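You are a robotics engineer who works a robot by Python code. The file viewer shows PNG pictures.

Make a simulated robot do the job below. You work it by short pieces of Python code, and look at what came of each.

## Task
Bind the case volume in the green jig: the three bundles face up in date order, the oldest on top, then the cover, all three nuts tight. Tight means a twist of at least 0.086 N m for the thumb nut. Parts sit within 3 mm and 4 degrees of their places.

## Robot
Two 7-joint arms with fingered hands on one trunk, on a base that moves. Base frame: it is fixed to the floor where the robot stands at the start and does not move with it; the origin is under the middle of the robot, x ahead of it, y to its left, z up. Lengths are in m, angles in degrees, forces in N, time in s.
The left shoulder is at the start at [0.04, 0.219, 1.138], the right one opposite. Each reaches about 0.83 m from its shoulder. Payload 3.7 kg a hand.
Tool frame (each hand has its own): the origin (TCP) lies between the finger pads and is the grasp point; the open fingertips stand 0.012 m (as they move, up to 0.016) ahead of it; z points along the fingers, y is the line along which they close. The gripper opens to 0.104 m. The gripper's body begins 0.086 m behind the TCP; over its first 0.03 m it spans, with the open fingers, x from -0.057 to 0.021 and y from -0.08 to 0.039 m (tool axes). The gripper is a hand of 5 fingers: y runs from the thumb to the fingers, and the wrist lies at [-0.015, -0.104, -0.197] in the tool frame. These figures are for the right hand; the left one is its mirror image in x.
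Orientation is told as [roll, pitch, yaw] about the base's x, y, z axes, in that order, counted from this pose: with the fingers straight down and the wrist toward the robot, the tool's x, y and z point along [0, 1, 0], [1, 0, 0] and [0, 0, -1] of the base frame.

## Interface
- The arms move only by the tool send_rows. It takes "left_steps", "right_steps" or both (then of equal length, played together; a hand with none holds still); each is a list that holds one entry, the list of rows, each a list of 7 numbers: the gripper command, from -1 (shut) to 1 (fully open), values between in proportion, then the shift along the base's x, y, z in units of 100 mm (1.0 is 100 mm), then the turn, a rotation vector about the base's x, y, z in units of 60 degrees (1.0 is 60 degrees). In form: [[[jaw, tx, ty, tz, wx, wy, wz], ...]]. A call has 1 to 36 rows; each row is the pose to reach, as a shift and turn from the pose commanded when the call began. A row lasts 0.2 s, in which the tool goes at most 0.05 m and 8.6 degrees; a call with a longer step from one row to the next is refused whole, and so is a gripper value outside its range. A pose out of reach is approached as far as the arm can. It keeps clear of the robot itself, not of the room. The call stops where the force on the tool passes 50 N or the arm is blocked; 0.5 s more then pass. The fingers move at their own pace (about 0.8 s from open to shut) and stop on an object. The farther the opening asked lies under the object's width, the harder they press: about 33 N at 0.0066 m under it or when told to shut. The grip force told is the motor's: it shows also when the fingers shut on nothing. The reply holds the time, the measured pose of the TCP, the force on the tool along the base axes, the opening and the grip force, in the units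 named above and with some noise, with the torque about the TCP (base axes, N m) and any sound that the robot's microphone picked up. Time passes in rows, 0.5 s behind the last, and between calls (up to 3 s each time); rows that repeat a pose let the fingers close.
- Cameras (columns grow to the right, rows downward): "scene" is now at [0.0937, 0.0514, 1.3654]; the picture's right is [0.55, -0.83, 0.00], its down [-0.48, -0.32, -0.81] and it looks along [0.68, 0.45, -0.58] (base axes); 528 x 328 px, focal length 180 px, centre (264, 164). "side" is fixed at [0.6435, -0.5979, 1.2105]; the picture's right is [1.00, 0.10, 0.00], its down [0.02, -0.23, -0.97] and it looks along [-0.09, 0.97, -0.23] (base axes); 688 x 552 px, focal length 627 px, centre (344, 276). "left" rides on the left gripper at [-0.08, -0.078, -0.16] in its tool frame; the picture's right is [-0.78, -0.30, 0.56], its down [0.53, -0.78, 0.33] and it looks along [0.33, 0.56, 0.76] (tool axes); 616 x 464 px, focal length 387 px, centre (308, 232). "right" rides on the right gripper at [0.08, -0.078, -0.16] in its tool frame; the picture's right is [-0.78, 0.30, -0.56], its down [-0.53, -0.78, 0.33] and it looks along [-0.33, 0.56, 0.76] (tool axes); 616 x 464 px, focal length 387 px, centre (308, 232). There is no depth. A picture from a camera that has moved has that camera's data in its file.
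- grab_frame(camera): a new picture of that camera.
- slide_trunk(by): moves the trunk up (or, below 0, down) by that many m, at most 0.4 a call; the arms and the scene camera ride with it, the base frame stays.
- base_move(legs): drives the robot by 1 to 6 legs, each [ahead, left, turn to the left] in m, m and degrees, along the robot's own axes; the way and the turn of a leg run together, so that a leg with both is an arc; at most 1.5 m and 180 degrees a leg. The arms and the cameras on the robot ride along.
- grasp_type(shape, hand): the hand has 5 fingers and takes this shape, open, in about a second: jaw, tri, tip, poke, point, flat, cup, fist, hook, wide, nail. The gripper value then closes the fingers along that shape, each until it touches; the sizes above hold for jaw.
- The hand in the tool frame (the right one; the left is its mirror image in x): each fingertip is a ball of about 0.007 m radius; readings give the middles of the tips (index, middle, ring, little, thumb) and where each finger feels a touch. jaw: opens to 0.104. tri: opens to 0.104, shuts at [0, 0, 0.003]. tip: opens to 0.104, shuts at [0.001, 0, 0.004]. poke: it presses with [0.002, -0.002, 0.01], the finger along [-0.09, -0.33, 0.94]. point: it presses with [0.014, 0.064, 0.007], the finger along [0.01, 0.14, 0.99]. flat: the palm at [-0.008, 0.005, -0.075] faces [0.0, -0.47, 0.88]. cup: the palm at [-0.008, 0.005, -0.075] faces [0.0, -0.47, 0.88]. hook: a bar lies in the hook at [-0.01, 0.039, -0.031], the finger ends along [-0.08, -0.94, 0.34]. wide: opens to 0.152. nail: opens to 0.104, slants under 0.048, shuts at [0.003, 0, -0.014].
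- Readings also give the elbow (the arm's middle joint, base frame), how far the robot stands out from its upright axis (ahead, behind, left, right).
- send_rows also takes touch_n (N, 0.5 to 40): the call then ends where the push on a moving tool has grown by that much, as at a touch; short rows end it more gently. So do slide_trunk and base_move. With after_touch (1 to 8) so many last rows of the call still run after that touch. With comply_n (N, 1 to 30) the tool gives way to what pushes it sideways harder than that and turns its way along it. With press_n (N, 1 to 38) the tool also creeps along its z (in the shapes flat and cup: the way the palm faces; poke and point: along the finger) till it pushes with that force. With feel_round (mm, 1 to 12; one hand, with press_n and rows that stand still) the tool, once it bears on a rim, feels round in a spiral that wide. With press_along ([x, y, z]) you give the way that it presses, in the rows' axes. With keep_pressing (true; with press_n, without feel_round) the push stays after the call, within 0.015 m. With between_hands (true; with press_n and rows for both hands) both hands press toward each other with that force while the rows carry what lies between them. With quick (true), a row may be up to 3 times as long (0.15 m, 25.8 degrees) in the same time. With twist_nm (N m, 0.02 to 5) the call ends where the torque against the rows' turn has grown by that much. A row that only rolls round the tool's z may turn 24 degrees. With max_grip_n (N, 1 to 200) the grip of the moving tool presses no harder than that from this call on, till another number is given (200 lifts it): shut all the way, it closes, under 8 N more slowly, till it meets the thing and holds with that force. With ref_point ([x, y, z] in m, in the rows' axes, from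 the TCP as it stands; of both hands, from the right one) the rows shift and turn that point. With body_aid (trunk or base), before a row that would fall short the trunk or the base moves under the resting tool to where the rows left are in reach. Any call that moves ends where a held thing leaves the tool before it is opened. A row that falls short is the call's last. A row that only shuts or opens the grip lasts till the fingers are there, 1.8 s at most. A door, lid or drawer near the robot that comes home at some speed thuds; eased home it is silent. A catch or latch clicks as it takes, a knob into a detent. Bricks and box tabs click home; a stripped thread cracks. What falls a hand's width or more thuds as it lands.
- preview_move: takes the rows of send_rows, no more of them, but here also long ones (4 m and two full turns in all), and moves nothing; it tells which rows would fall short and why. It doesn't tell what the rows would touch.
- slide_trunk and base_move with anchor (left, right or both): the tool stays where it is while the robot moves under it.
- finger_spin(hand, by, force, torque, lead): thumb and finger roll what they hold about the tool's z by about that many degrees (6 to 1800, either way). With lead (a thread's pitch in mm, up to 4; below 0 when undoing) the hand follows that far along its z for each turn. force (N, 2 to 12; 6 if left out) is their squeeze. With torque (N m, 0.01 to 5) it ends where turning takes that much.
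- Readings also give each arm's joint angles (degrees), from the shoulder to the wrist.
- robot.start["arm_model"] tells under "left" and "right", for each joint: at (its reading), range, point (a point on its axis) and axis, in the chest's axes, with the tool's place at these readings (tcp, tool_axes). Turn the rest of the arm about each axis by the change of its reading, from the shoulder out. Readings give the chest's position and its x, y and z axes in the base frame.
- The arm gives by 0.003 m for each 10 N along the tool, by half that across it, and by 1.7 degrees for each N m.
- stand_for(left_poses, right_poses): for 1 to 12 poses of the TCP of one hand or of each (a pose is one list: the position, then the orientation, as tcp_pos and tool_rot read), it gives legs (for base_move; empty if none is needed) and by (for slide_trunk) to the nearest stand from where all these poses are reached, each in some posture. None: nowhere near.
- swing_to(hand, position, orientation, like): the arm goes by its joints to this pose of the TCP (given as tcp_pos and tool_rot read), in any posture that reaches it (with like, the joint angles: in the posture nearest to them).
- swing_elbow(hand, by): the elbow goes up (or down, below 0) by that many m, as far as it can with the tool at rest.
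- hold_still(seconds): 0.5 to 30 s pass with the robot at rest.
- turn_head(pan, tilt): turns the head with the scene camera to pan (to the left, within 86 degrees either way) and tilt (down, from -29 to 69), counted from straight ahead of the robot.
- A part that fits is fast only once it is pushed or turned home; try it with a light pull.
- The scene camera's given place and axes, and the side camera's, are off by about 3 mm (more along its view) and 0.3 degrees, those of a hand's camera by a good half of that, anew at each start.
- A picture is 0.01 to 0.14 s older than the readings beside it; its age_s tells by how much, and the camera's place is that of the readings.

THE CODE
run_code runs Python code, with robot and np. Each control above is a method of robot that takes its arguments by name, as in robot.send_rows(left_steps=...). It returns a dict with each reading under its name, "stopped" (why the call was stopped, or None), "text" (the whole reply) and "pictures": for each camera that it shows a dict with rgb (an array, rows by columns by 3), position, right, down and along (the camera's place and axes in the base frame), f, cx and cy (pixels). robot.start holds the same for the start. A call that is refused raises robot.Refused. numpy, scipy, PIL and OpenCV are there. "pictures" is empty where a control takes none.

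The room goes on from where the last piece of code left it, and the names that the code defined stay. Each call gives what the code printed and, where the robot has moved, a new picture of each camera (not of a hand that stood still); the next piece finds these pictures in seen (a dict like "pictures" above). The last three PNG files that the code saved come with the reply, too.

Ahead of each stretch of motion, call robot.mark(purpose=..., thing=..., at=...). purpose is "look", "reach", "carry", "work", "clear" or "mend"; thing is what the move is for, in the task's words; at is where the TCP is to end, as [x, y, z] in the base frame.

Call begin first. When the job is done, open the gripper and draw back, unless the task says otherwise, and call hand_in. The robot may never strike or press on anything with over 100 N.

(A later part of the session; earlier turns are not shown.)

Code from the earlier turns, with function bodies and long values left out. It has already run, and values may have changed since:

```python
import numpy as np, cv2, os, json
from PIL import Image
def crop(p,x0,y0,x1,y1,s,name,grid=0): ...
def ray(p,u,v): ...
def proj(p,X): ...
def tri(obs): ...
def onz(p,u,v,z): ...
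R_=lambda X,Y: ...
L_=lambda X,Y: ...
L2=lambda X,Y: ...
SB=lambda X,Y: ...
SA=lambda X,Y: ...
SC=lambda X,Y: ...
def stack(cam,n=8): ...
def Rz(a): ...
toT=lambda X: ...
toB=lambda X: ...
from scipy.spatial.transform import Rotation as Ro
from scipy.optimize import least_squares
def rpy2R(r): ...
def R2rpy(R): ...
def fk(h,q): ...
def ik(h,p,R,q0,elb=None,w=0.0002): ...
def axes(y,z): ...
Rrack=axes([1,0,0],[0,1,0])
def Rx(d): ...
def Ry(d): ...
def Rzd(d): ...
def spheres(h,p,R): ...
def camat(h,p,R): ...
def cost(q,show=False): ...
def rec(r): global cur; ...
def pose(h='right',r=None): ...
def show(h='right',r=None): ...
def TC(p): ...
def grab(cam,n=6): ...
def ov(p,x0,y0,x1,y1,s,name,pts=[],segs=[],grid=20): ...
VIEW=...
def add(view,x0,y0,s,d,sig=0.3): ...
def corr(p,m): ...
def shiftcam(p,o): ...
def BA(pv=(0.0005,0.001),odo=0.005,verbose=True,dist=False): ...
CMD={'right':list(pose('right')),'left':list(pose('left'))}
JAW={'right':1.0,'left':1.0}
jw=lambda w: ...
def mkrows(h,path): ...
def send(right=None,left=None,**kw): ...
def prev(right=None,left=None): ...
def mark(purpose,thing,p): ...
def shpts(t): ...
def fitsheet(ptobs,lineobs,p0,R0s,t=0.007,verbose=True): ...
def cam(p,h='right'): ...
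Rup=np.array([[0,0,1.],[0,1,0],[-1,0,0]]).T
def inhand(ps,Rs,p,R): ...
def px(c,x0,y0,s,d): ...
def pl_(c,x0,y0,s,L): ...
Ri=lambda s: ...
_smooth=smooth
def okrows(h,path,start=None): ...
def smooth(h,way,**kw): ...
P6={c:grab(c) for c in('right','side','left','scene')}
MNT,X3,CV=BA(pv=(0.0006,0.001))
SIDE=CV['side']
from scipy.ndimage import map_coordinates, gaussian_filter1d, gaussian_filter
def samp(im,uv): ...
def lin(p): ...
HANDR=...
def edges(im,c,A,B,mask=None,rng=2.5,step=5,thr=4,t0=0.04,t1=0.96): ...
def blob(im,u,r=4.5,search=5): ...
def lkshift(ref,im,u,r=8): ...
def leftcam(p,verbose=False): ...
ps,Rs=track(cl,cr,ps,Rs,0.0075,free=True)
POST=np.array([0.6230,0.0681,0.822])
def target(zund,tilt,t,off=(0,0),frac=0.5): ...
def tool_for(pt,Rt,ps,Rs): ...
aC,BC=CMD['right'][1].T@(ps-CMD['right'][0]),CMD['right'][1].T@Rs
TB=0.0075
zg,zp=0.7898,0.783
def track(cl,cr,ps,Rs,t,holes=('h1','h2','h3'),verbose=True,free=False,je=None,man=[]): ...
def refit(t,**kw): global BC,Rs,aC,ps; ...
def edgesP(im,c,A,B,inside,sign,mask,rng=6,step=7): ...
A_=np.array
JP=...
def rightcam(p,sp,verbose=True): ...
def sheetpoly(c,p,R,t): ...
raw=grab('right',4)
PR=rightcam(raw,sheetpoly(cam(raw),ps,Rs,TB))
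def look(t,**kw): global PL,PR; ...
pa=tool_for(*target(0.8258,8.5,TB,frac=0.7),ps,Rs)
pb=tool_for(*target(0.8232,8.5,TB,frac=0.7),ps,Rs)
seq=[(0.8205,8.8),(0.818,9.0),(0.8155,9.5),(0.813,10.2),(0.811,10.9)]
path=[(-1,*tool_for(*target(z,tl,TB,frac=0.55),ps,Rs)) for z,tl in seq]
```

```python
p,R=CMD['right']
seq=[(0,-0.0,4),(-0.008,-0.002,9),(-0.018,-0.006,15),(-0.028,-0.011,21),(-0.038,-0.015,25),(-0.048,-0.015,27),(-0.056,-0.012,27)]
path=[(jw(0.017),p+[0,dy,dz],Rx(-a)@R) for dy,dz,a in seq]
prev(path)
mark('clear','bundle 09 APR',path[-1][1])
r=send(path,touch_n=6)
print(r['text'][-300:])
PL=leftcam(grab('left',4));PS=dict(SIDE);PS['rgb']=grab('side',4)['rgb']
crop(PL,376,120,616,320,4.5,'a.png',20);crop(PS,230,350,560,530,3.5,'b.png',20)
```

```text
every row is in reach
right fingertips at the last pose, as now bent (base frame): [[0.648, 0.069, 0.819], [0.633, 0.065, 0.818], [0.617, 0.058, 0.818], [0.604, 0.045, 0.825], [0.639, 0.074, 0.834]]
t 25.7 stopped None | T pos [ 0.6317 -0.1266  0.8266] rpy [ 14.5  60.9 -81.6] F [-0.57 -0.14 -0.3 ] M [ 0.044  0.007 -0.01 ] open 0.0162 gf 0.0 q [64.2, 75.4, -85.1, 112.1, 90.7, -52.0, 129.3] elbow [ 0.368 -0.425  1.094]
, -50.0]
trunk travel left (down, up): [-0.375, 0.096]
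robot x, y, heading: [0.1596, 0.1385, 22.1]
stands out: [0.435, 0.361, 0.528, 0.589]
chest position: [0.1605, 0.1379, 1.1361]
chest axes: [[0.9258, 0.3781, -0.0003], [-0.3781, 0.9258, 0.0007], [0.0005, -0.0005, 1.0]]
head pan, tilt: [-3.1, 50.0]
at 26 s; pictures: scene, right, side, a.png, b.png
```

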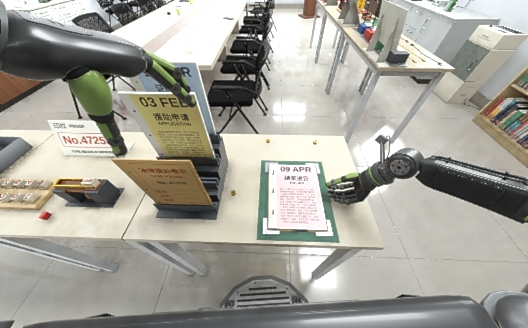

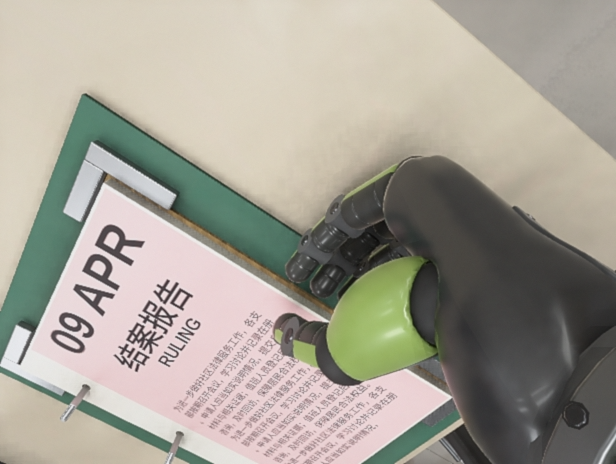

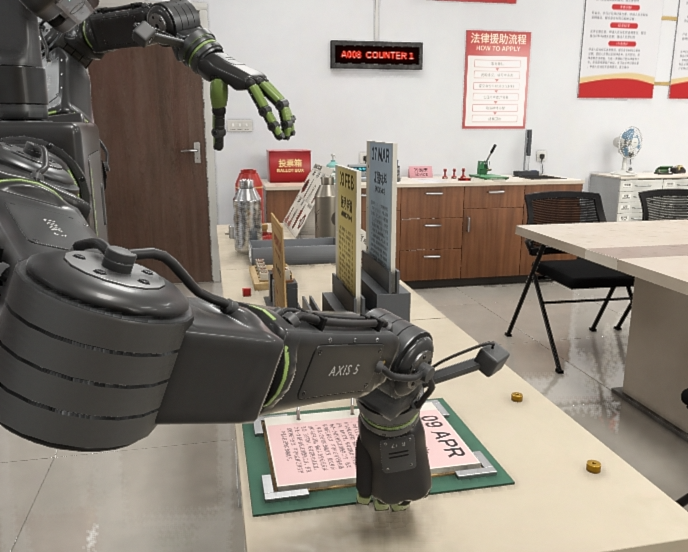

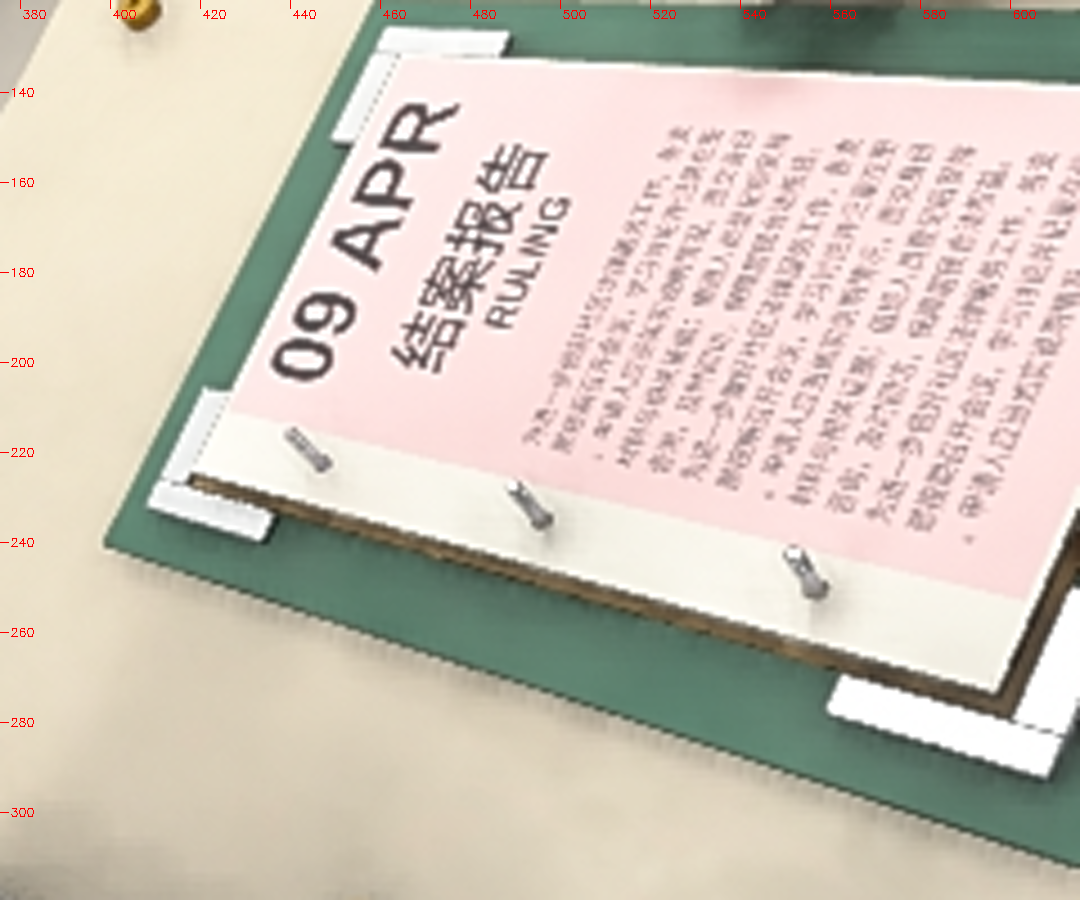

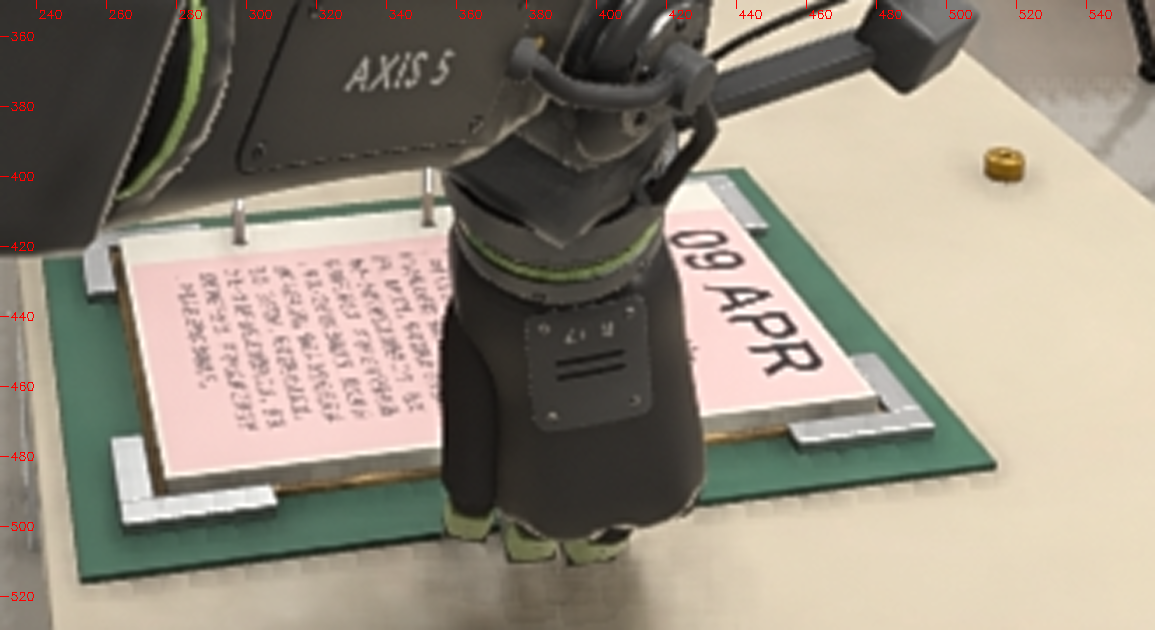

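```python
P7r=grab('right',4);PR=cam(P7r)
p_,R_s=track(PL,PR,np.array([0.623,0.0681,0.794]),np.eye(3),TB,holes=(),je=[])
crop(PR,0,300,220,464,5,'b.png',10)
crop(PR,40,70,240,240,5,'c.png',10)
Rg=Ry(-7)@Rrack
gM=np.array([0.739,0.2905,1.058])
p,R=CMD['right'];rv=Ro.from_matrix(Rg@R.T).as_rotvec();Ri=lambda s:Ro.from_rotvec(rv*s).as_matrix()@R
way=[(jw(0.02),p+[0.008,0.0,0.06],Ri(0.15)),(jw(0.03),np.array([0.70,0.04,1.01]),Ri(0.65)),(jw(0.03),gM+[0,-0.085,0],Rg)]
pa=smooth('right',way+[(jw(0.028),gM,Rg)],vmax=0.036,wmax=8);print(len(pa))
for q in pa: print(q[1],R2rpy(q[2]).round())
r=prev(pa)
```

```text
holes px [] edges {'lbLbR': (6, 0.28), 'ltLbL': (35, 0.74), 'ltRbR': (9, -0.19), 'ltRtL': (20, 0.11), 'rbLbR': (13, 0.52), 'rtLbL': (26, 0.02), 'rtRtL': (28, 0.06), 'rtRbbRb': (26, -0.22)}
cam shift [-0.78  1.22  1.16] [-0.02 -0.03  0.  ] dims [ 0. -0.  0.]
sheet [0.6228 0.0663 0.7968] rot [1.02 0.24 0.24]
20
[ 0.6333 -0.1255  0.8315] [ 17.  61. -79.]
[ 0.6348 -0.1255  0.8462] [ 23.  61. -73.]
[ 0.6378 -0.1255  0.8693] [ 33.  60. -63.]
[ 0.6428 -0.1247  0.8947] [ 45.  57. -51.]
[ 0.6499 -0.1138  0.9178] [ 55.  53. -40.]
[ 0.6588 -0.0927  0.9394] [ 63.  48. -32.]
[ 0.6686 -0.0643  0.9593] [ 69.  43. -25.]
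[ 0.6789 -0.0319  0.9772] [ 74.  37. -20.]
[0.6888 0.0014 0.9932] [ 78.  31. -16.]
[0.6979 0.0326 1.0068] [ 81.  25. -12.]
[0.7064 0.0609 1.019 ] [83. 19. -9.]
[0.7158 0.0903 1.0312] [86. 11. -6.]
[0.7251 0.1208 1.0423] [88.  4. -3.]
[0.7329 0.1521 1.0513] [89. -2. -1.]
[0.7379 0.1837 1.0568] [90. -6. -0.]
[0.739  0.2154 1.058 ] [90. -7.  0.]
[0.739  0.2469 1.058 ] [90. -7.  0.]
[0.739 0.271 1.058] [90. -7.  0.]
[0.739  0.2856 1.058 ] [90. -7.  0.]
[0.739  0.2905 1.058 ] [90. -7.  0.]
every row is in reach
right fingertips at the last pose, as now bent (base frame): [[0.632, 0.504, 1.066], [0.634, 0.504, 1.049], [0.638, 0.501, 1.033], [0.645, 0.49, 1.018], [0.603, 0.494, 1.056]]
at 26 s; pictures: scene, side, a.png, b.png, c.png
```

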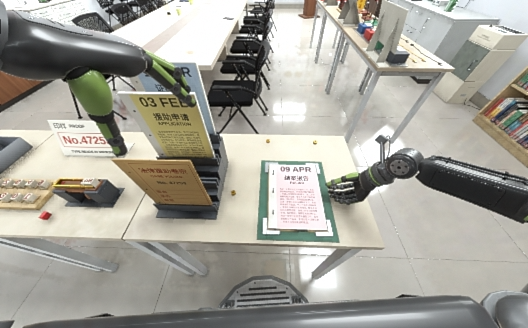

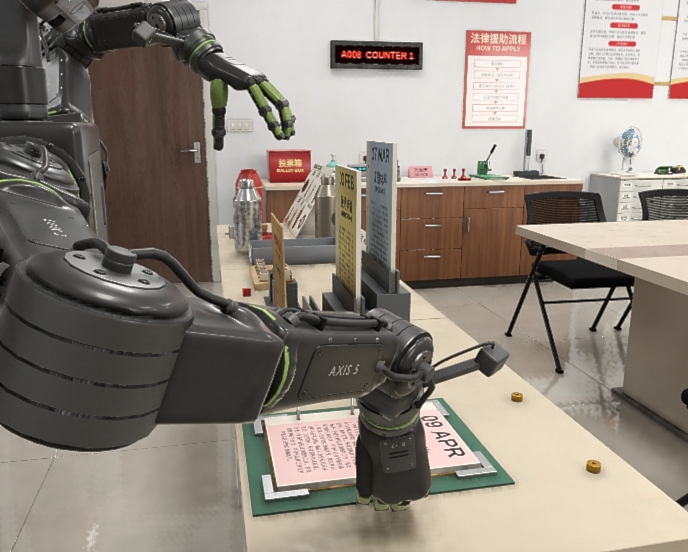

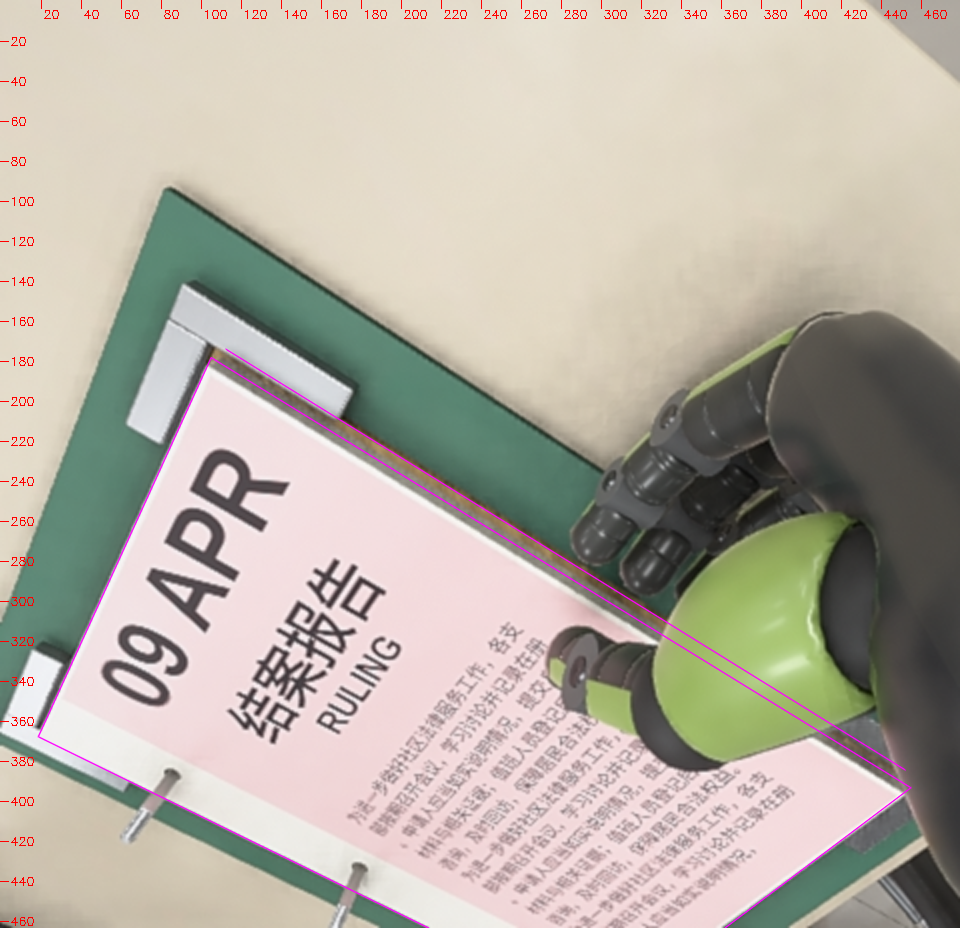

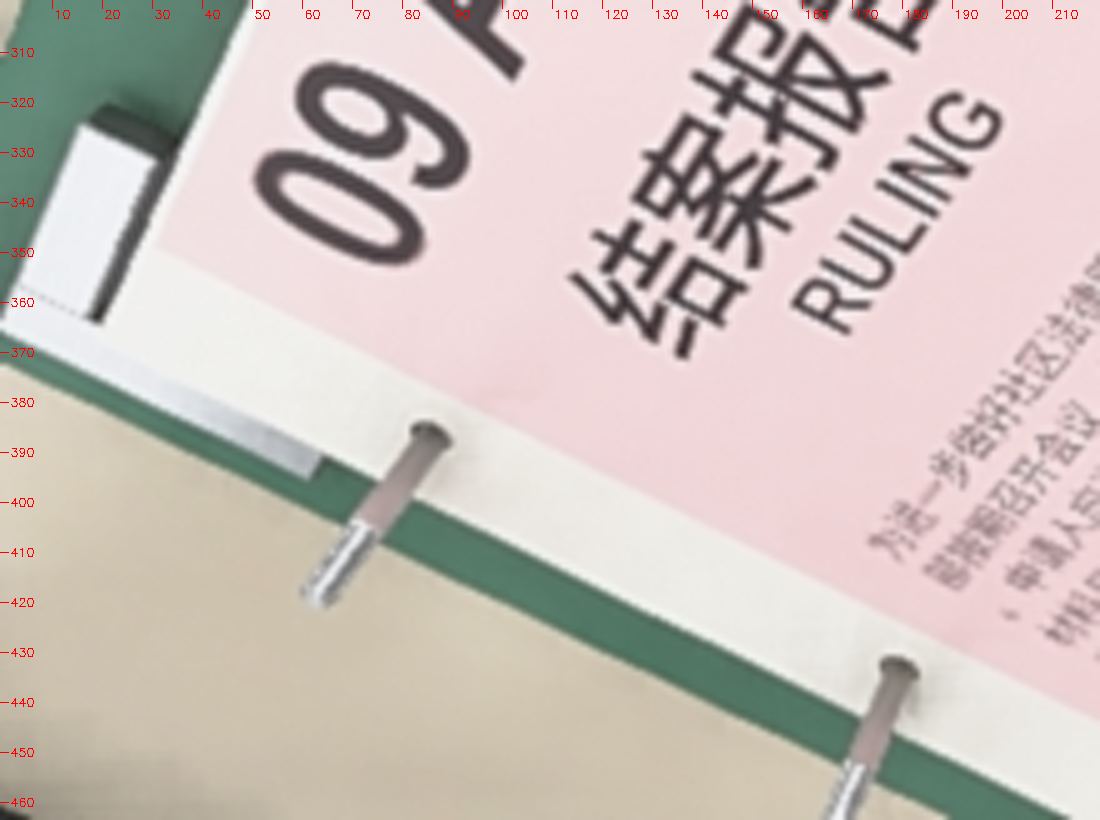

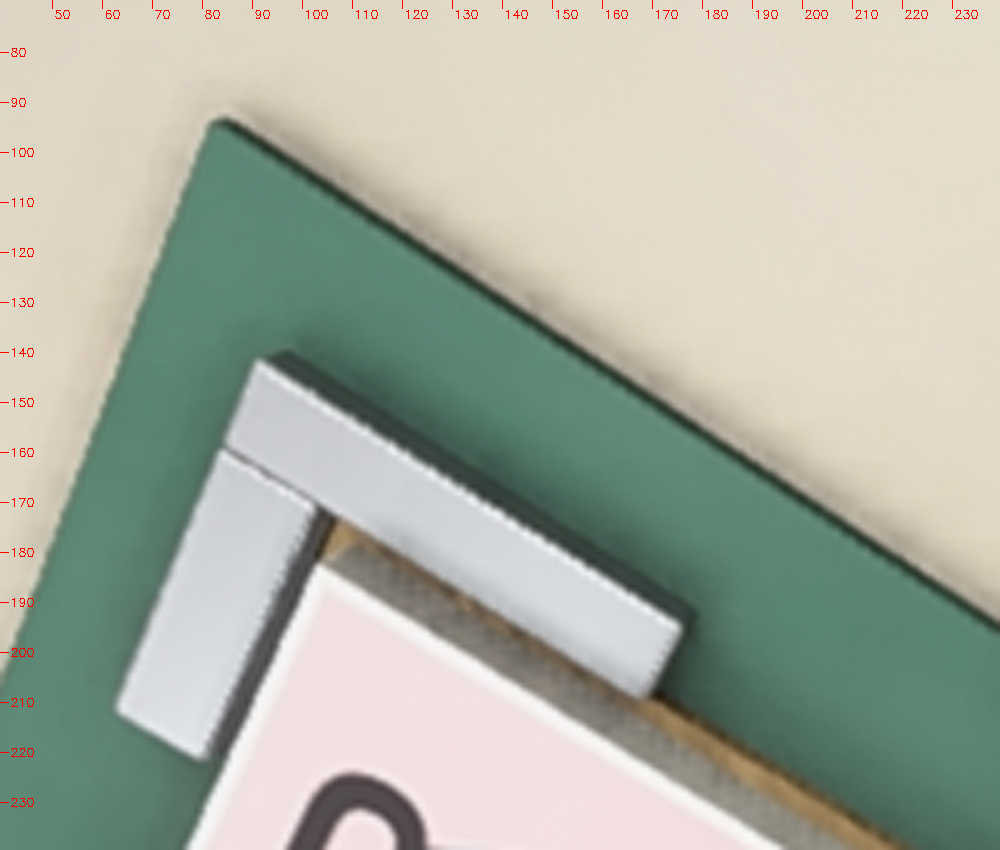

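```python
VIEW['r7']=(P7r,'right',1)
add('r7',40,70,5,dict(gFR=(211,122),oFR=(259,358),eFRx=(685,627),eFRy=(114,709)),0.3)
add('r7',0,300,5,dict(eFLy=(80,124),eFLx=(310,481),tF=(320,592)),0.3)
MNT,X3,CV=BA(pv=(0.0006,0.001),verbose=False)
print(MNT['right'][:3]*1000,np.degrees(MNT['right'][3:]),[X3[k] for k in('tF','tM','tN','bM','oFR','gFR','nA','nB','nC')])
for u,v in((86.2,387),(180,433.6)):
    o,d=ray(CV['r7'],u,v);print('hole on y=post',o+d*(0.0681-o[1])/d[1])
REFL=dict(CV['l6']);REFL['rgb']=P6['left']['rgb'];SIDE=CV['side']
LM=np.array([X3['nA'],X3['nB'],X3['gFL'],X3['oNL'],X3['eNLx'],X3['rNR'],X3['oFL'],onz(REFL,305.5,283.5,0.78)])
mark('reach','bundle 17 MAR',gM)
r=send(pa)
raw=grab('right',3);ov(cam(raw),0,0,616,464,2,'a.png',[X3['MtR'],X3['MtL'],X3['FtR'],X3['FtRb']])
```

```text
[-2.2278  1.7921 -3.6595] [-0.1117  0.0529  0.026 ] [array([0.7028, 0.0681, 0.8209]), array([0.6229, 0.0683, 0.821 ]), array([0.5431, 0.0681, 0.8209]), array([0.6235, 0.0677, 0.7868]), array([ 0.7669, -0.1147,  0.7902]), array([ 0.7822, -0.1325,  0.7842]), array([0.6224, 0.21  , 0.7901]), array([0.8984, 0.091 , 0.7904]), array([ 0.8963, -0.1226,  0.7899])]
hole on y=post [0.7032 0.0681 0.7942]
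hole on y=post [0.6228 0.0681 0.7943]
t 30.9 stopped None | T pos [0.7375 0.2894 1.059 ] rpy [90. -7.  0.] F [-0.13 -1.43  0.  ] M [-0.05  -0.026  0.03 ] open 0.0279 gf 0.1 q [54.9, 14.4, -62.9, 91.5, -1.6, -18.9, 138.5] elbow [ 0.517 -0.173  0.968]
at 31 s; pictures: scene, right, side, a.png
```

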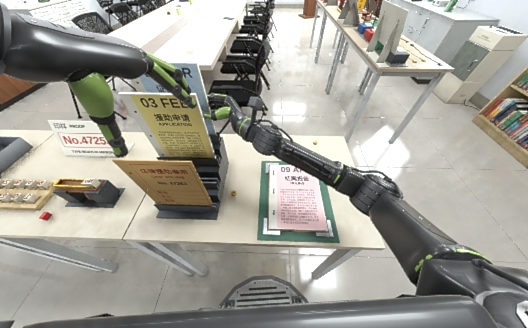

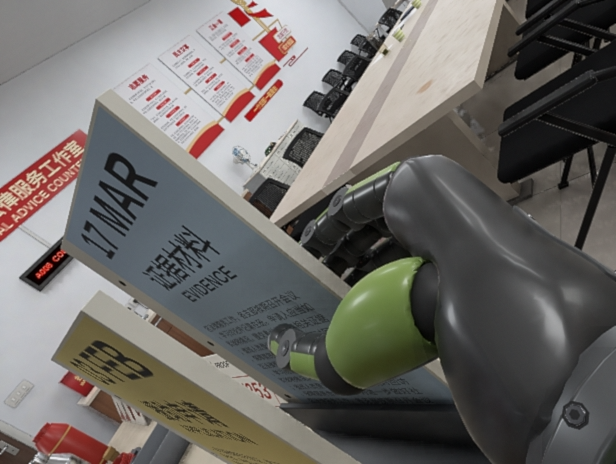

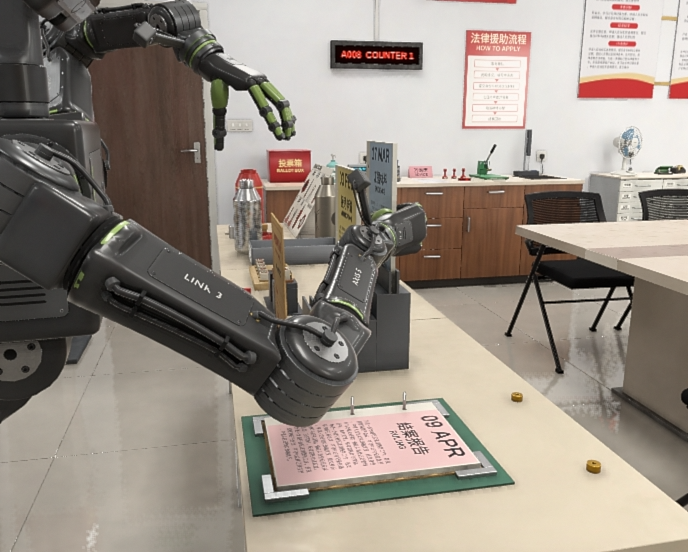

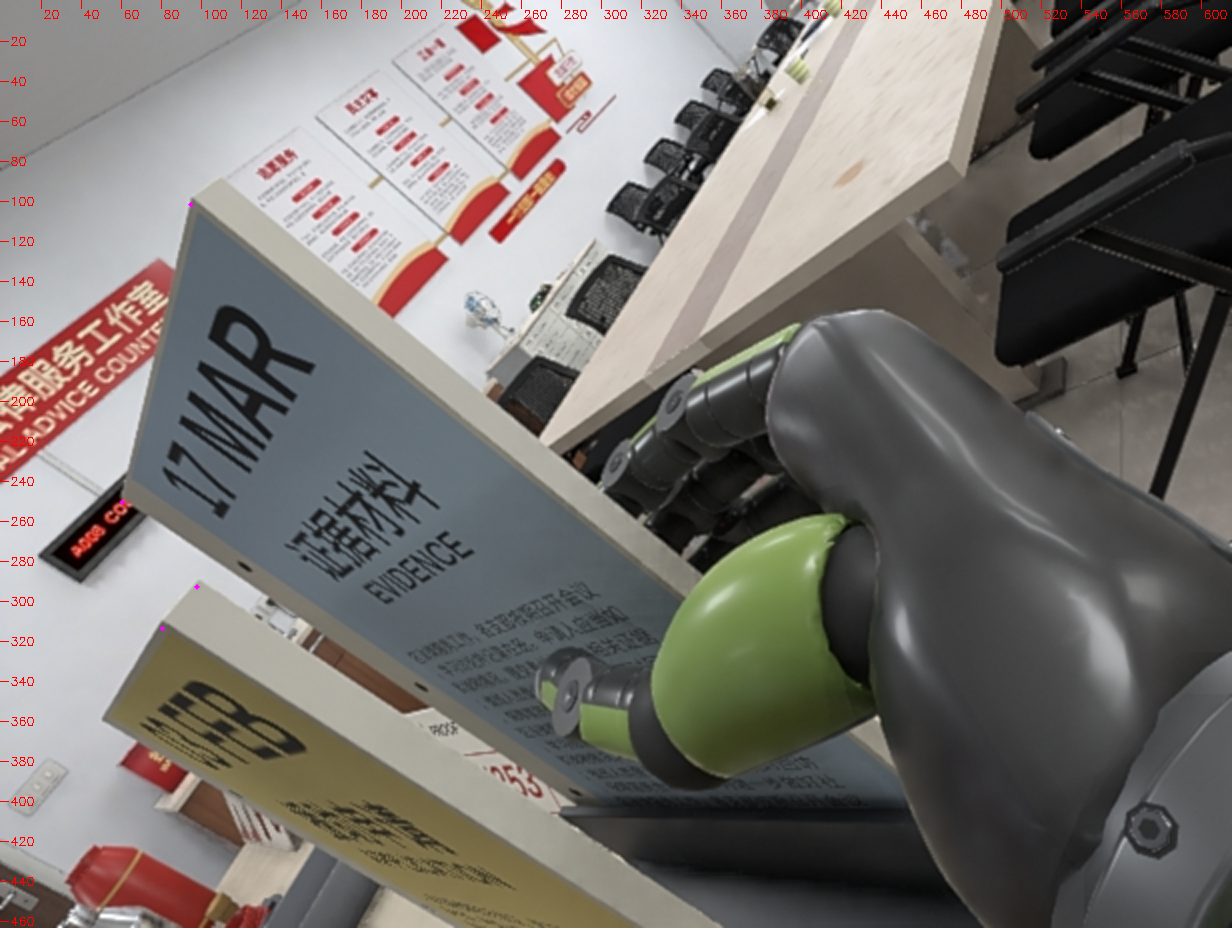

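```python
def carry(g,Rg,rot=(-8,-4,5),tin=(0.008,-0.139,-0.0037),zh=0.862,tilt=8,lift=0.072):
    global aC,BC
    BC=Ro.from_rotvec(rot,degrees=True).as_matrix()@(Rrack.T@Rup);aC=-BC@np.array(tin)
    Rt=Rx(-tilt)@BC.T;hov=np.array([POST[0],POST[1],zh])-Rt@aC
    rv=Ro.from_matrix(Rt@Rg.T).as_rotvec();Ri=lambda s:Ro.from_rotvec(rv*s).as_matrix()@Rg
    zt=g[2]+lift
    way=[(-1,g+[0,-0.002,0.035],Rg),(-1,g+[0,-0.022,lift-0.004],Rg),(-1,np.array([g[0],0.17,zt+0.003]),Rg),(-1,np.array([g[0],0.062,zt]),Ri(0.03)),
         (-1,np.array([(g[0]+hov[0])/2,-0.03,max(0.975,(zt+hov[2])/2)]),Ri(0.55)),(-1,hov,Rt)]
    return smooth('right',way,vmax=0.036,wmax=8),hov
r=send([(-1,gM,Rg)]);print(r['right_fingertips'],r.get('right_touch'))
pa,hov=carry(gM,Rg);print(len(pa),hov)
D=shpts(TB);B1=Ro.from_rotvec([0,-8,8],degrees=True).as_matrix()@(Rrack.T@Rup);a1=-B1@np.array([0.008,-0.139,-0.0037])
for j,p,R in pa:
    C=np.array([p+R@(a1+B1@D[k]) for k in('tL','bL','bR','tR')]);print(p,C[0],C[1],C[:,2].min().round(3))
```

```text
t 33.2 stopped None | T pos [0.7378 0.2896 1.0589] rpy [89.9 -7.2 -0.1] F [ 1.12 -0.45  0.1 ] M [-0.092 -0.16  -0.03 ] open 0.0018 gf 32.9 q [54.8, 14.4, -62.8, 91.6, -1.8, -19.0, 138.4] elbow [ 0.517 -0.172  0.969]
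[[0.0047, 0.0077, 0.0044], [-0.0104, 0.0068, 0.0029], [-0.0279, 0.0049, 0.0006], [-0.0418, 0.0047, -0.013], [0.0011, -0.0091, 0.0018]] [[0.0056, 0.0039, 0.0048], [-0.0088, 0.0007, 0.0037], [-0.0271, 0.0002, 0.001], None, [0.0011, -0.0044, 0.002]]
28 [ 0.631  -0.0701  0.8777]
[0.739  0.2905 1.0613] [0.7386 0.4597 1.1593] [0.7339 0.4241 0.9048] 0.905
[0.739  0.2902 1.0709] [0.7386 0.4595 1.1689] [0.7339 0.4238 0.9144] 0.914
[0.739  0.2892 1.0861] [0.7386 0.4584 1.1841] [0.7339 0.4228 0.9296] 0.93
[0.739  0.2839 1.1079] [0.7386 0.4532 1.2058] [0.7339 0.4176 0.9514] 0.951
[0.739  0.2664 1.1265] [0.7386 0.4356 1.2245] [0.7339 0.4    0.97  ] 0.97
[0.739  0.2412 1.13  ] [0.7386 0.4104 1.2279] [0.7339 0.3748 0.9735] 0.973
[0.739  0.2099 1.1321] [0.7386 0.3792 1.2301] [0.7339 0.3435 0.9756] 0.976
[0.739  0.1779 1.133 ] [0.7386 0.3471 1.231 ] [0.7339 0.3115 0.9765] 0.976
[0.739  0.1471 1.1329] [0.7389 0.3164 1.2309] [0.7336 0.2807 0.9764] 0.976
[0.739  0.1144 1.1322] [0.7399 0.2836 1.2303] [0.732  0.2481 0.9759] 0.976
[0.739  0.0841 1.1312] [0.7416 0.2533 1.2294] [0.7295 0.2179 0.9751] 0.975
[0.739  0.0611 1.1299] [0.7437 0.2302 1.2281] [0.7264 0.1949 0.9741] 0.974
[0.737  0.0438 1.1243] [0.7466 0.2127 1.2223] [0.7173 0.1779 0.9694] 0.969
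[0.7319 0.0283 1.112 ] [0.7504 0.1969 1.2094] [0.6993 0.1629 0.9598] 0.96
[0.7246 0.0145 1.0948] [0.7548 0.1827 1.19  ] [0.675  0.1499 0.9479] 0.948
[0.7157 0.0022 1.0743] [0.7591 0.1698 1.1653] [0.6474 0.1384 0.936 ] 0.936
[ 0.706  -0.0088  1.0521] [0.7627 0.1582 1.1367] [0.6193 0.1284 0.9255] 0.926
[ 0.6962 -0.0187  1.0298] [0.765  0.1476 1.1063] [0.5932 0.1194 0.9174] 0.917
[ 0.6873 -0.0277  1.0091] [0.766  0.1381 1.0767] [0.5711 0.1114 0.9114] 0.911
[ 0.6792 -0.0359  0.9904] [0.7658 0.1293 1.0491] [0.5532 0.1038 0.9071] 0.907
[ 0.6711 -0.0437  0.9713] [0.7643 0.121  1.0205] [0.5369 0.0968 0.9033] 0.903
[ 0.6627 -0.0509  0.9518] [0.7615 0.1133 0.9906] [0.5222 0.0902 0.9   ] 0.9
[ 0.6542 -0.0574  0.9318] [0.7573 0.1064 0.9598] [0.5092 0.0844 0.8968] 0.897
[ 0.646  -0.0627  0.9127] [0.7521 0.1006 0.9301] [0.4985 0.0796 0.8938] 0.894
[ 0.6395 -0.0663  0.8975] [0.7471 0.0968 0.9065] [0.4913 0.0764 0.8913] 0.891
[ 0.6348 -0.0685  0.8865] [0.743  0.0943 0.8894] [0.4868 0.0745 0.8895] 0.889
[ 0.6319 -0.0697  0.8799] [0.7404 0.0931 0.8791] [0.4843 0.0735 0.8883] 0.879
[ 0.631  -0.0701  0.8777] [0.7395 0.0927 0.8756] [0.4835 0.0731 0.8879] 0.876
at 33 s; pictures: scene, right, side
```

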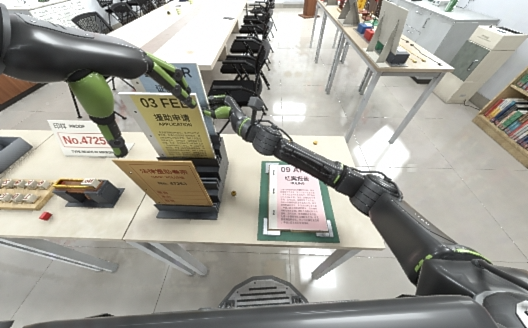

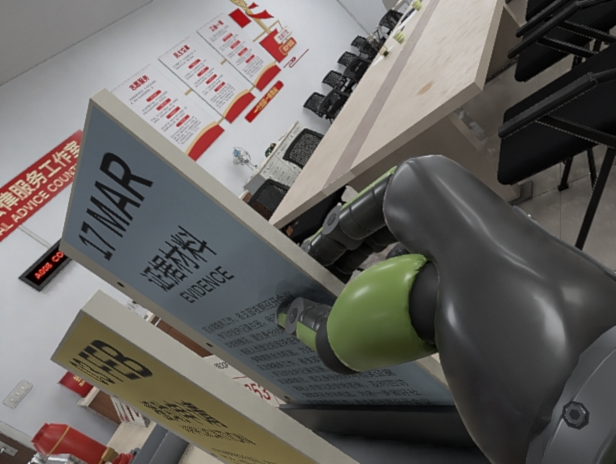

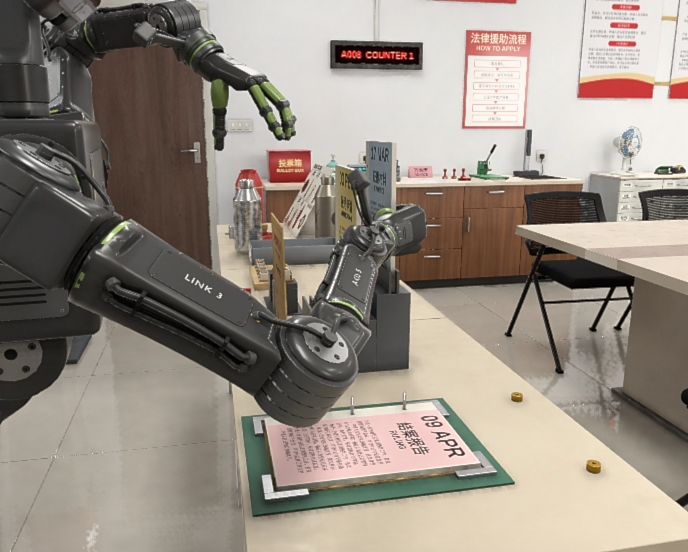

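```python
def flow(h,way,vmax=0.04,wmax=7.8,start=None,acc=2.5):
    s0=start or (JAW[h],*CMD[h])
    d=[s0]+_smooth(h,way,vmax=vmax,wmax=wmax,n=400,ease=False,start=start)
    L=np.r_[0,np.cumsum([((np.linalg.norm(b[1]-a[1])/vmax)**4+(np.degrees(Ro.from_matrix(b[2]@a[2].T).magnitude())/wmax)**4)**.25+1e-6 for a,b in zip(d[:-1],d[1:])])]
    n=int(np.ceil(L[-1]+acc));a=min(acc/n,0.5);t=np.arange(1,n+1)/n
    t=np.where(t<a,t*t/(2*a),np.where(t>1-a,(1-a)-(1-t)**2/(2*a),t-a/2))/(1-a)
    V=np.array([np.r_[w[0],w[1],Ro.from_matrix(w[2]@s0[2].T).as_rotvec()] for w in d])
    out=[]
    for s in t*L[-1]:
        v=np.array([np.interp(s,L,V[:,k]) for k in range(7)]);out.append((float(np.clip(v[0],-1,1)),v[1:4],Ro.from_rotvec(v[4:]).as_matrix()@s0[2]))
    assert okrows(h,out,start);return out
smooth=lambda h,way,vmax=0.04,wmax=7.8,start=None,**k:flow(h,way,vmax,min(wmax,7.9),start)
pa,hov=carry(gM,Rg);print(len(pa))
mark('carry','bundle 17 MAR',hov)
r=send(pa);print(r['right_fingertips'],r.get('right_touch'))
PL=leftcam(grab('left',4));raw=grab('right',4)
crop(raw,0,0,480,464,2,'a.png',20);crop(PL,376,50,616,320,4,'b.png',20)
```

```text
23
t 39.2 stopped None | T pos [ 0.6308 -0.0732  0.8783] rpy [88.3 84.9 -5.1] F [ 0.24  0.45 -2.9 ] M [-0.158 -0.003 -0.02 ] open 0.0013 gf 33.6 q [25.4, 69.3, -41.6, 106.4, 116.6, -52.3, 104.7] elbow [ 0.346 -0.418  1.031]
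[[0.0074, 0.0082, 0.0038], [-0.0127, 0.006, 0.0034], [-0.0287, 0.0042, -0.0002], [-0.0418, 0.0047, -0.013], [0.0005, -0.0103, 0.0021]] [[0.0079, 0.0042, 0.004], [-0.0122, 0.0023, 0.0035], [-0.0268, -0.0009, 0.001], None, [0.0007, -0.0045, 0.0019]]
at 39 s; pictures: scene, right, side, a.png, b.png
```

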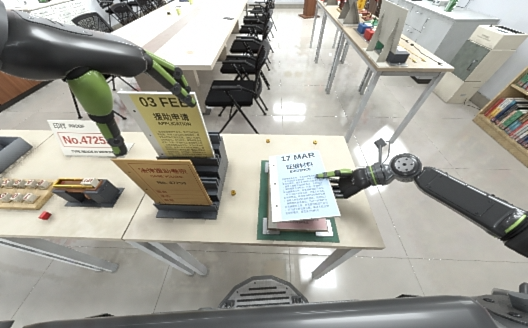

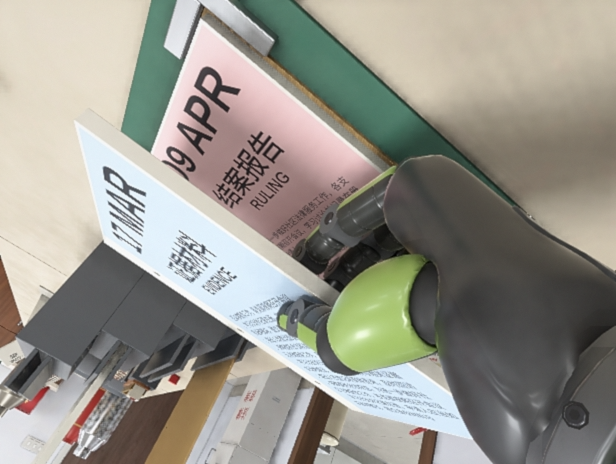

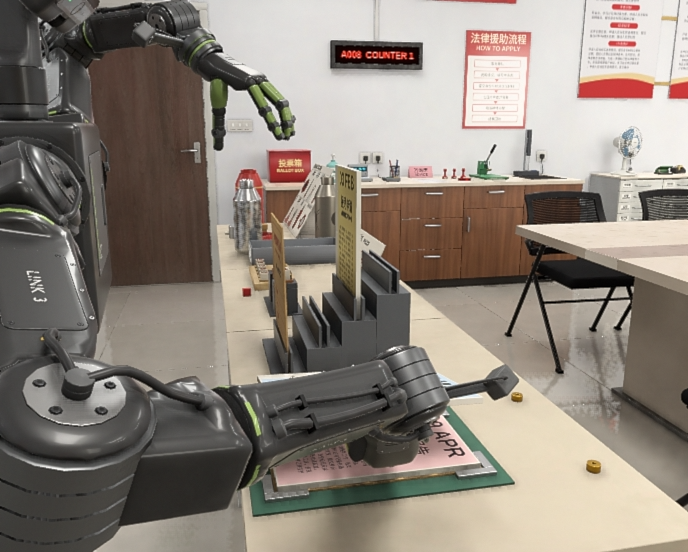

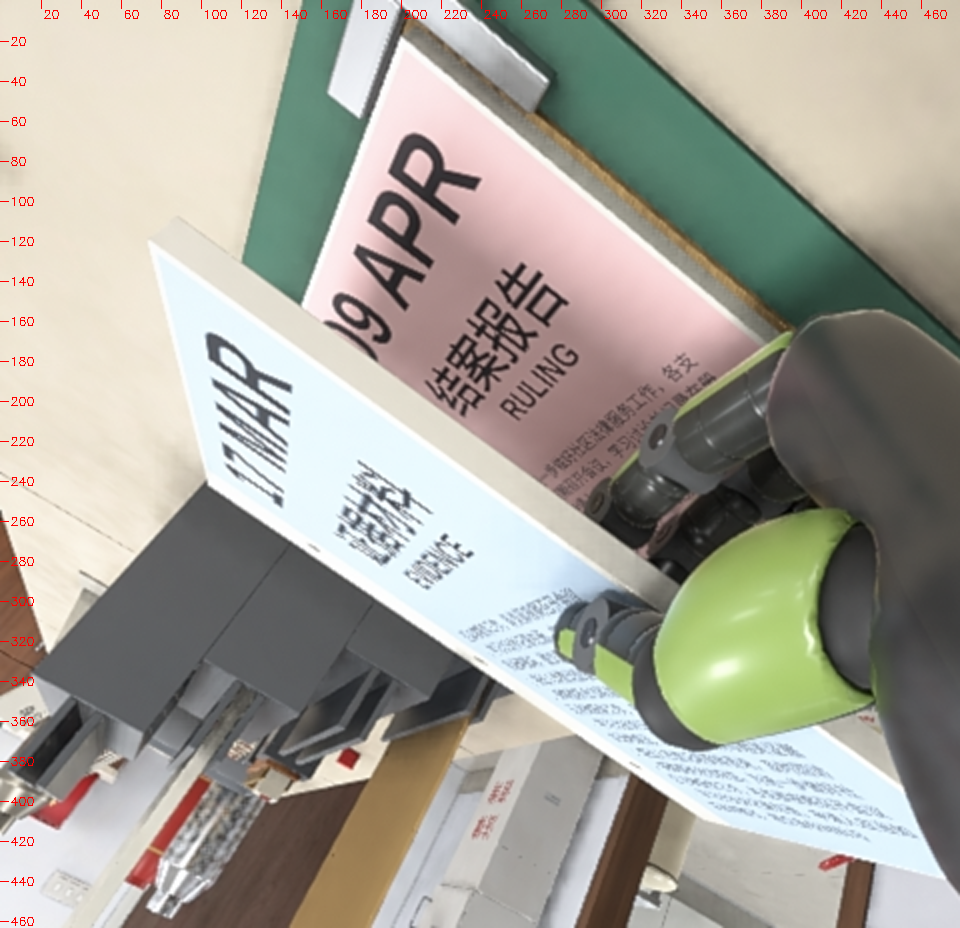

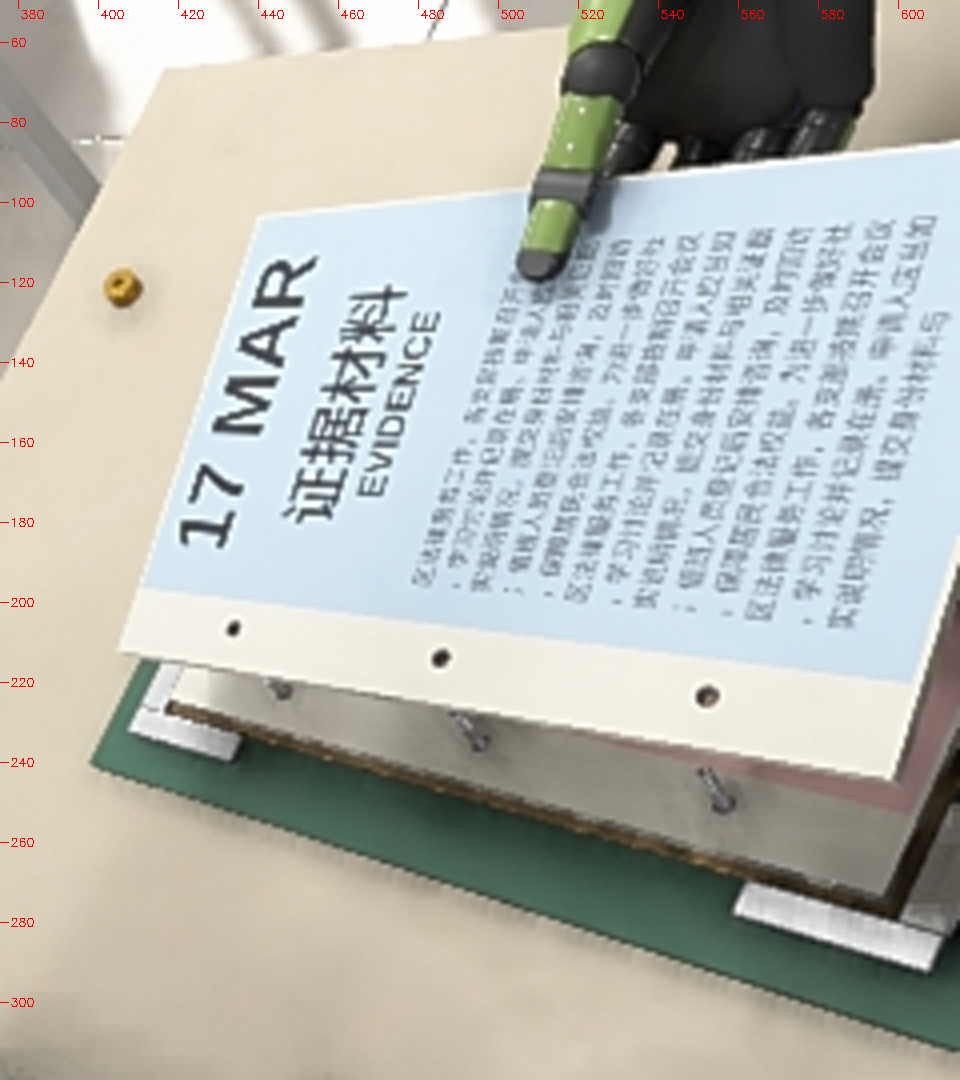

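```python
def init(po,t):
    global ps,Rs,aC,BC
    p,R=CMD['right'];ps,Rs=fitsheet(po,[],p+R@aC,R@BC,t=t);aC,BC=R.T@(ps-p),R.T@Rs
c=cam(raw)
init(px(PL,376,50,4,dict(h1=(234,628),h2=(441,658),h3=(707,696),tL=(118,651),bL=(895,778),tR=(257,216)))+px(c,0,0,2,dict(tR=(148,240),tRb=(177,216),tL=(206,482),bL=(701,818),h2=(481,661))),TB)
PR=rightcam(raw,sheetpoly(c,ps,Rs,TB));refit(TB,je=[],free=True)
print(np.array([(Rs.T@(pose()[0]+pose()[1]@np.array(t)-ps)) for t in cur['right_fingertips']]))
```

```text
res [-0.   0.2 -0.   0.4  0.   0.8 -0.2 -0.4 -0.8  1.4  0.7 -0.8 -0.1 -0.1 -0.1 -0.2  0.4  0.4  1.7  0.8  0.1 -0.1] sd mm [0.1  0.18 0.17] deg [0.08 0.1  0.06]
before [1.1, 1.25, 0.35, 0.65, 0.86] after [0.26, 0.13, -0.71, -0.63, -0.14] moved [-0.41 -0.63 -0.28] [ 0.    0.05 -0.  ]
holes px [-0.05  0.01 -0.    0.01  0.04  0.02] edges {'lbLbR': (7, 0.15), 'ltLbL': (37, 0.1), 'ltRbR': (12, -0.03), 'ltRtL': (22, 0.18), 'rbLbR': (15, -0.09), 'rtLbL': (40, 0.11), 'rtRtL': (17, -0.23), 'rtRbbRb': (30, 0.02)}
cam shift [-0.47 -0.19 -0.44] [ 0.01 -0.02  0.01] dims [ 0.02 -0.01 -0.16]
sheet [0.6149 0.0633 0.8613] rot [-9.48  2.66  3.25]
hole centres minus post tips (mm): [[-8.5, -1.2, 31.5], [-8.3, -5.4, 35.6], [-8.0, -9.7, 39.7]]
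in hand [-0.026   0.0145  0.132 ] [-9.42 -7.32  7.61]
[[ 0.0166 -0.1341 -0.0117]
 [-0.0035 -0.1322 -0.012 ]
 [-0.0199 -0.1339 -0.0128]
 [-0.0342 -0.1446 -0.0169]
 [ 0.0071 -0.1377  0.0053]]
at 39 s; pictures: a.png, b.png
```

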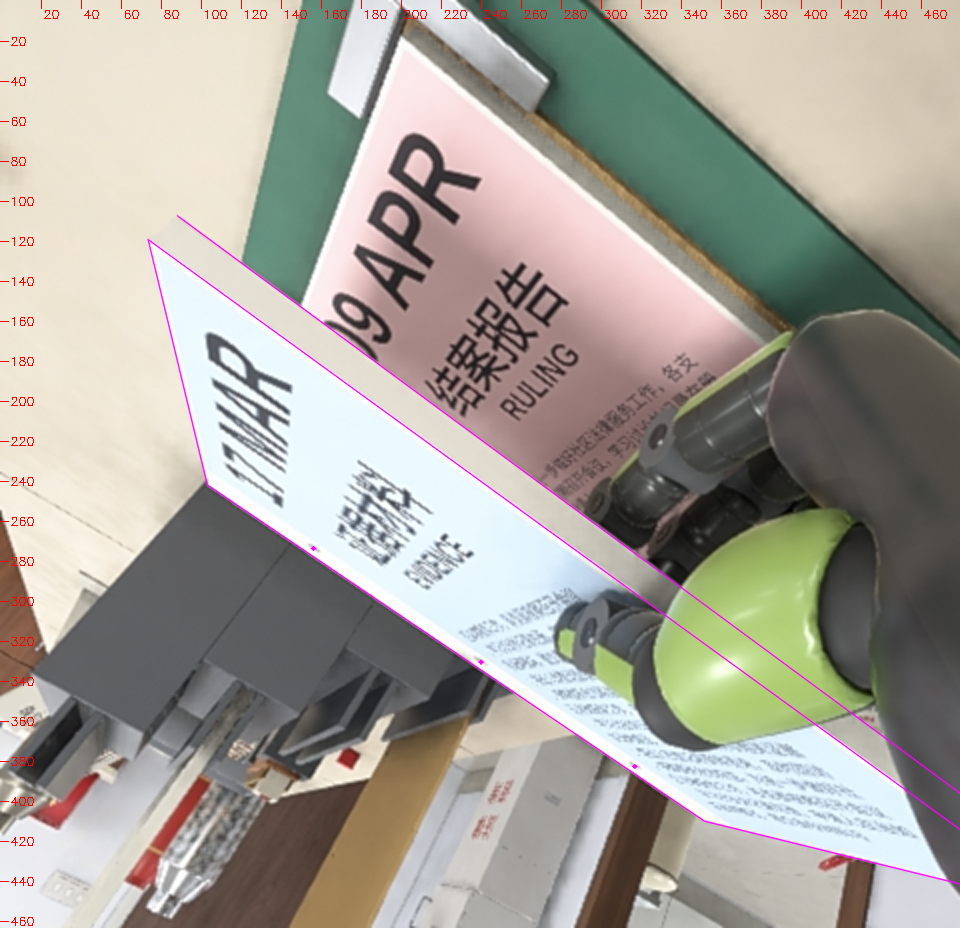

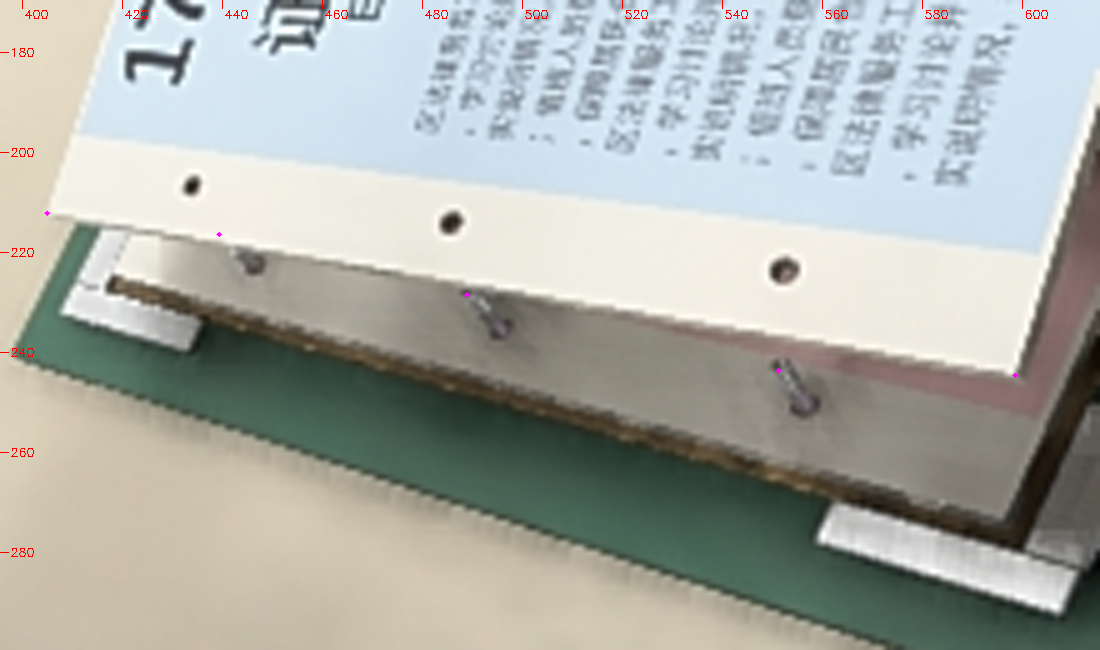

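```python
def ortho(p,x0,x1,y0,y1,z,res=0.00015):
    xs=np.arange(x1,x0,-res);ys=np.arange(y0,y1,res)
    G=np.stack(np.broadcast_arrays(xs[None,:],ys[:,None],z),-1);u=proj(p,G).astype(np.float32)-0.5
    return cv2.remap(np.ascontiguousarray(p['rgb']),u[...,0],u[...,1],cv2.INTER_CUBIC)
_=leftcam(grab('left',4),True)
rows=[]
for p in (REFL,PL):
    t=[]
    for a in(0.08,0,-0.08):
        im=ortho(p,POST[0]+a-0.03,POST[0]+a+0.012,0.058,0.105,0.821,0.00012)
        cv2.circle(im,(100,int((POST[1]-0.058)/0.00012)),17,(255,0,255),1);t.append(im[:,:348])
    rows.append(np.hstack(t))
Image.fromarray(np.vstack(rows)).save('a.png')
```

```text
[455. 327.] [-0.31 -0.13] 0.11
[357. 213.] [-0.16  0.03] 0.07
[399. 241.] [-0.47 -0.16] 0.03
[608. 293.] [-0.68  0.09] 0.1
[560. 278.] [-0.42  0.32] 0.14
[516. 395.] [-0.41  0.07] 0.06
[408. 233.] [-0.43 -0.08] 0.04
[305. 283.] [-0.35  0.13] 0.28
at 39 s; pictures: a.png
```

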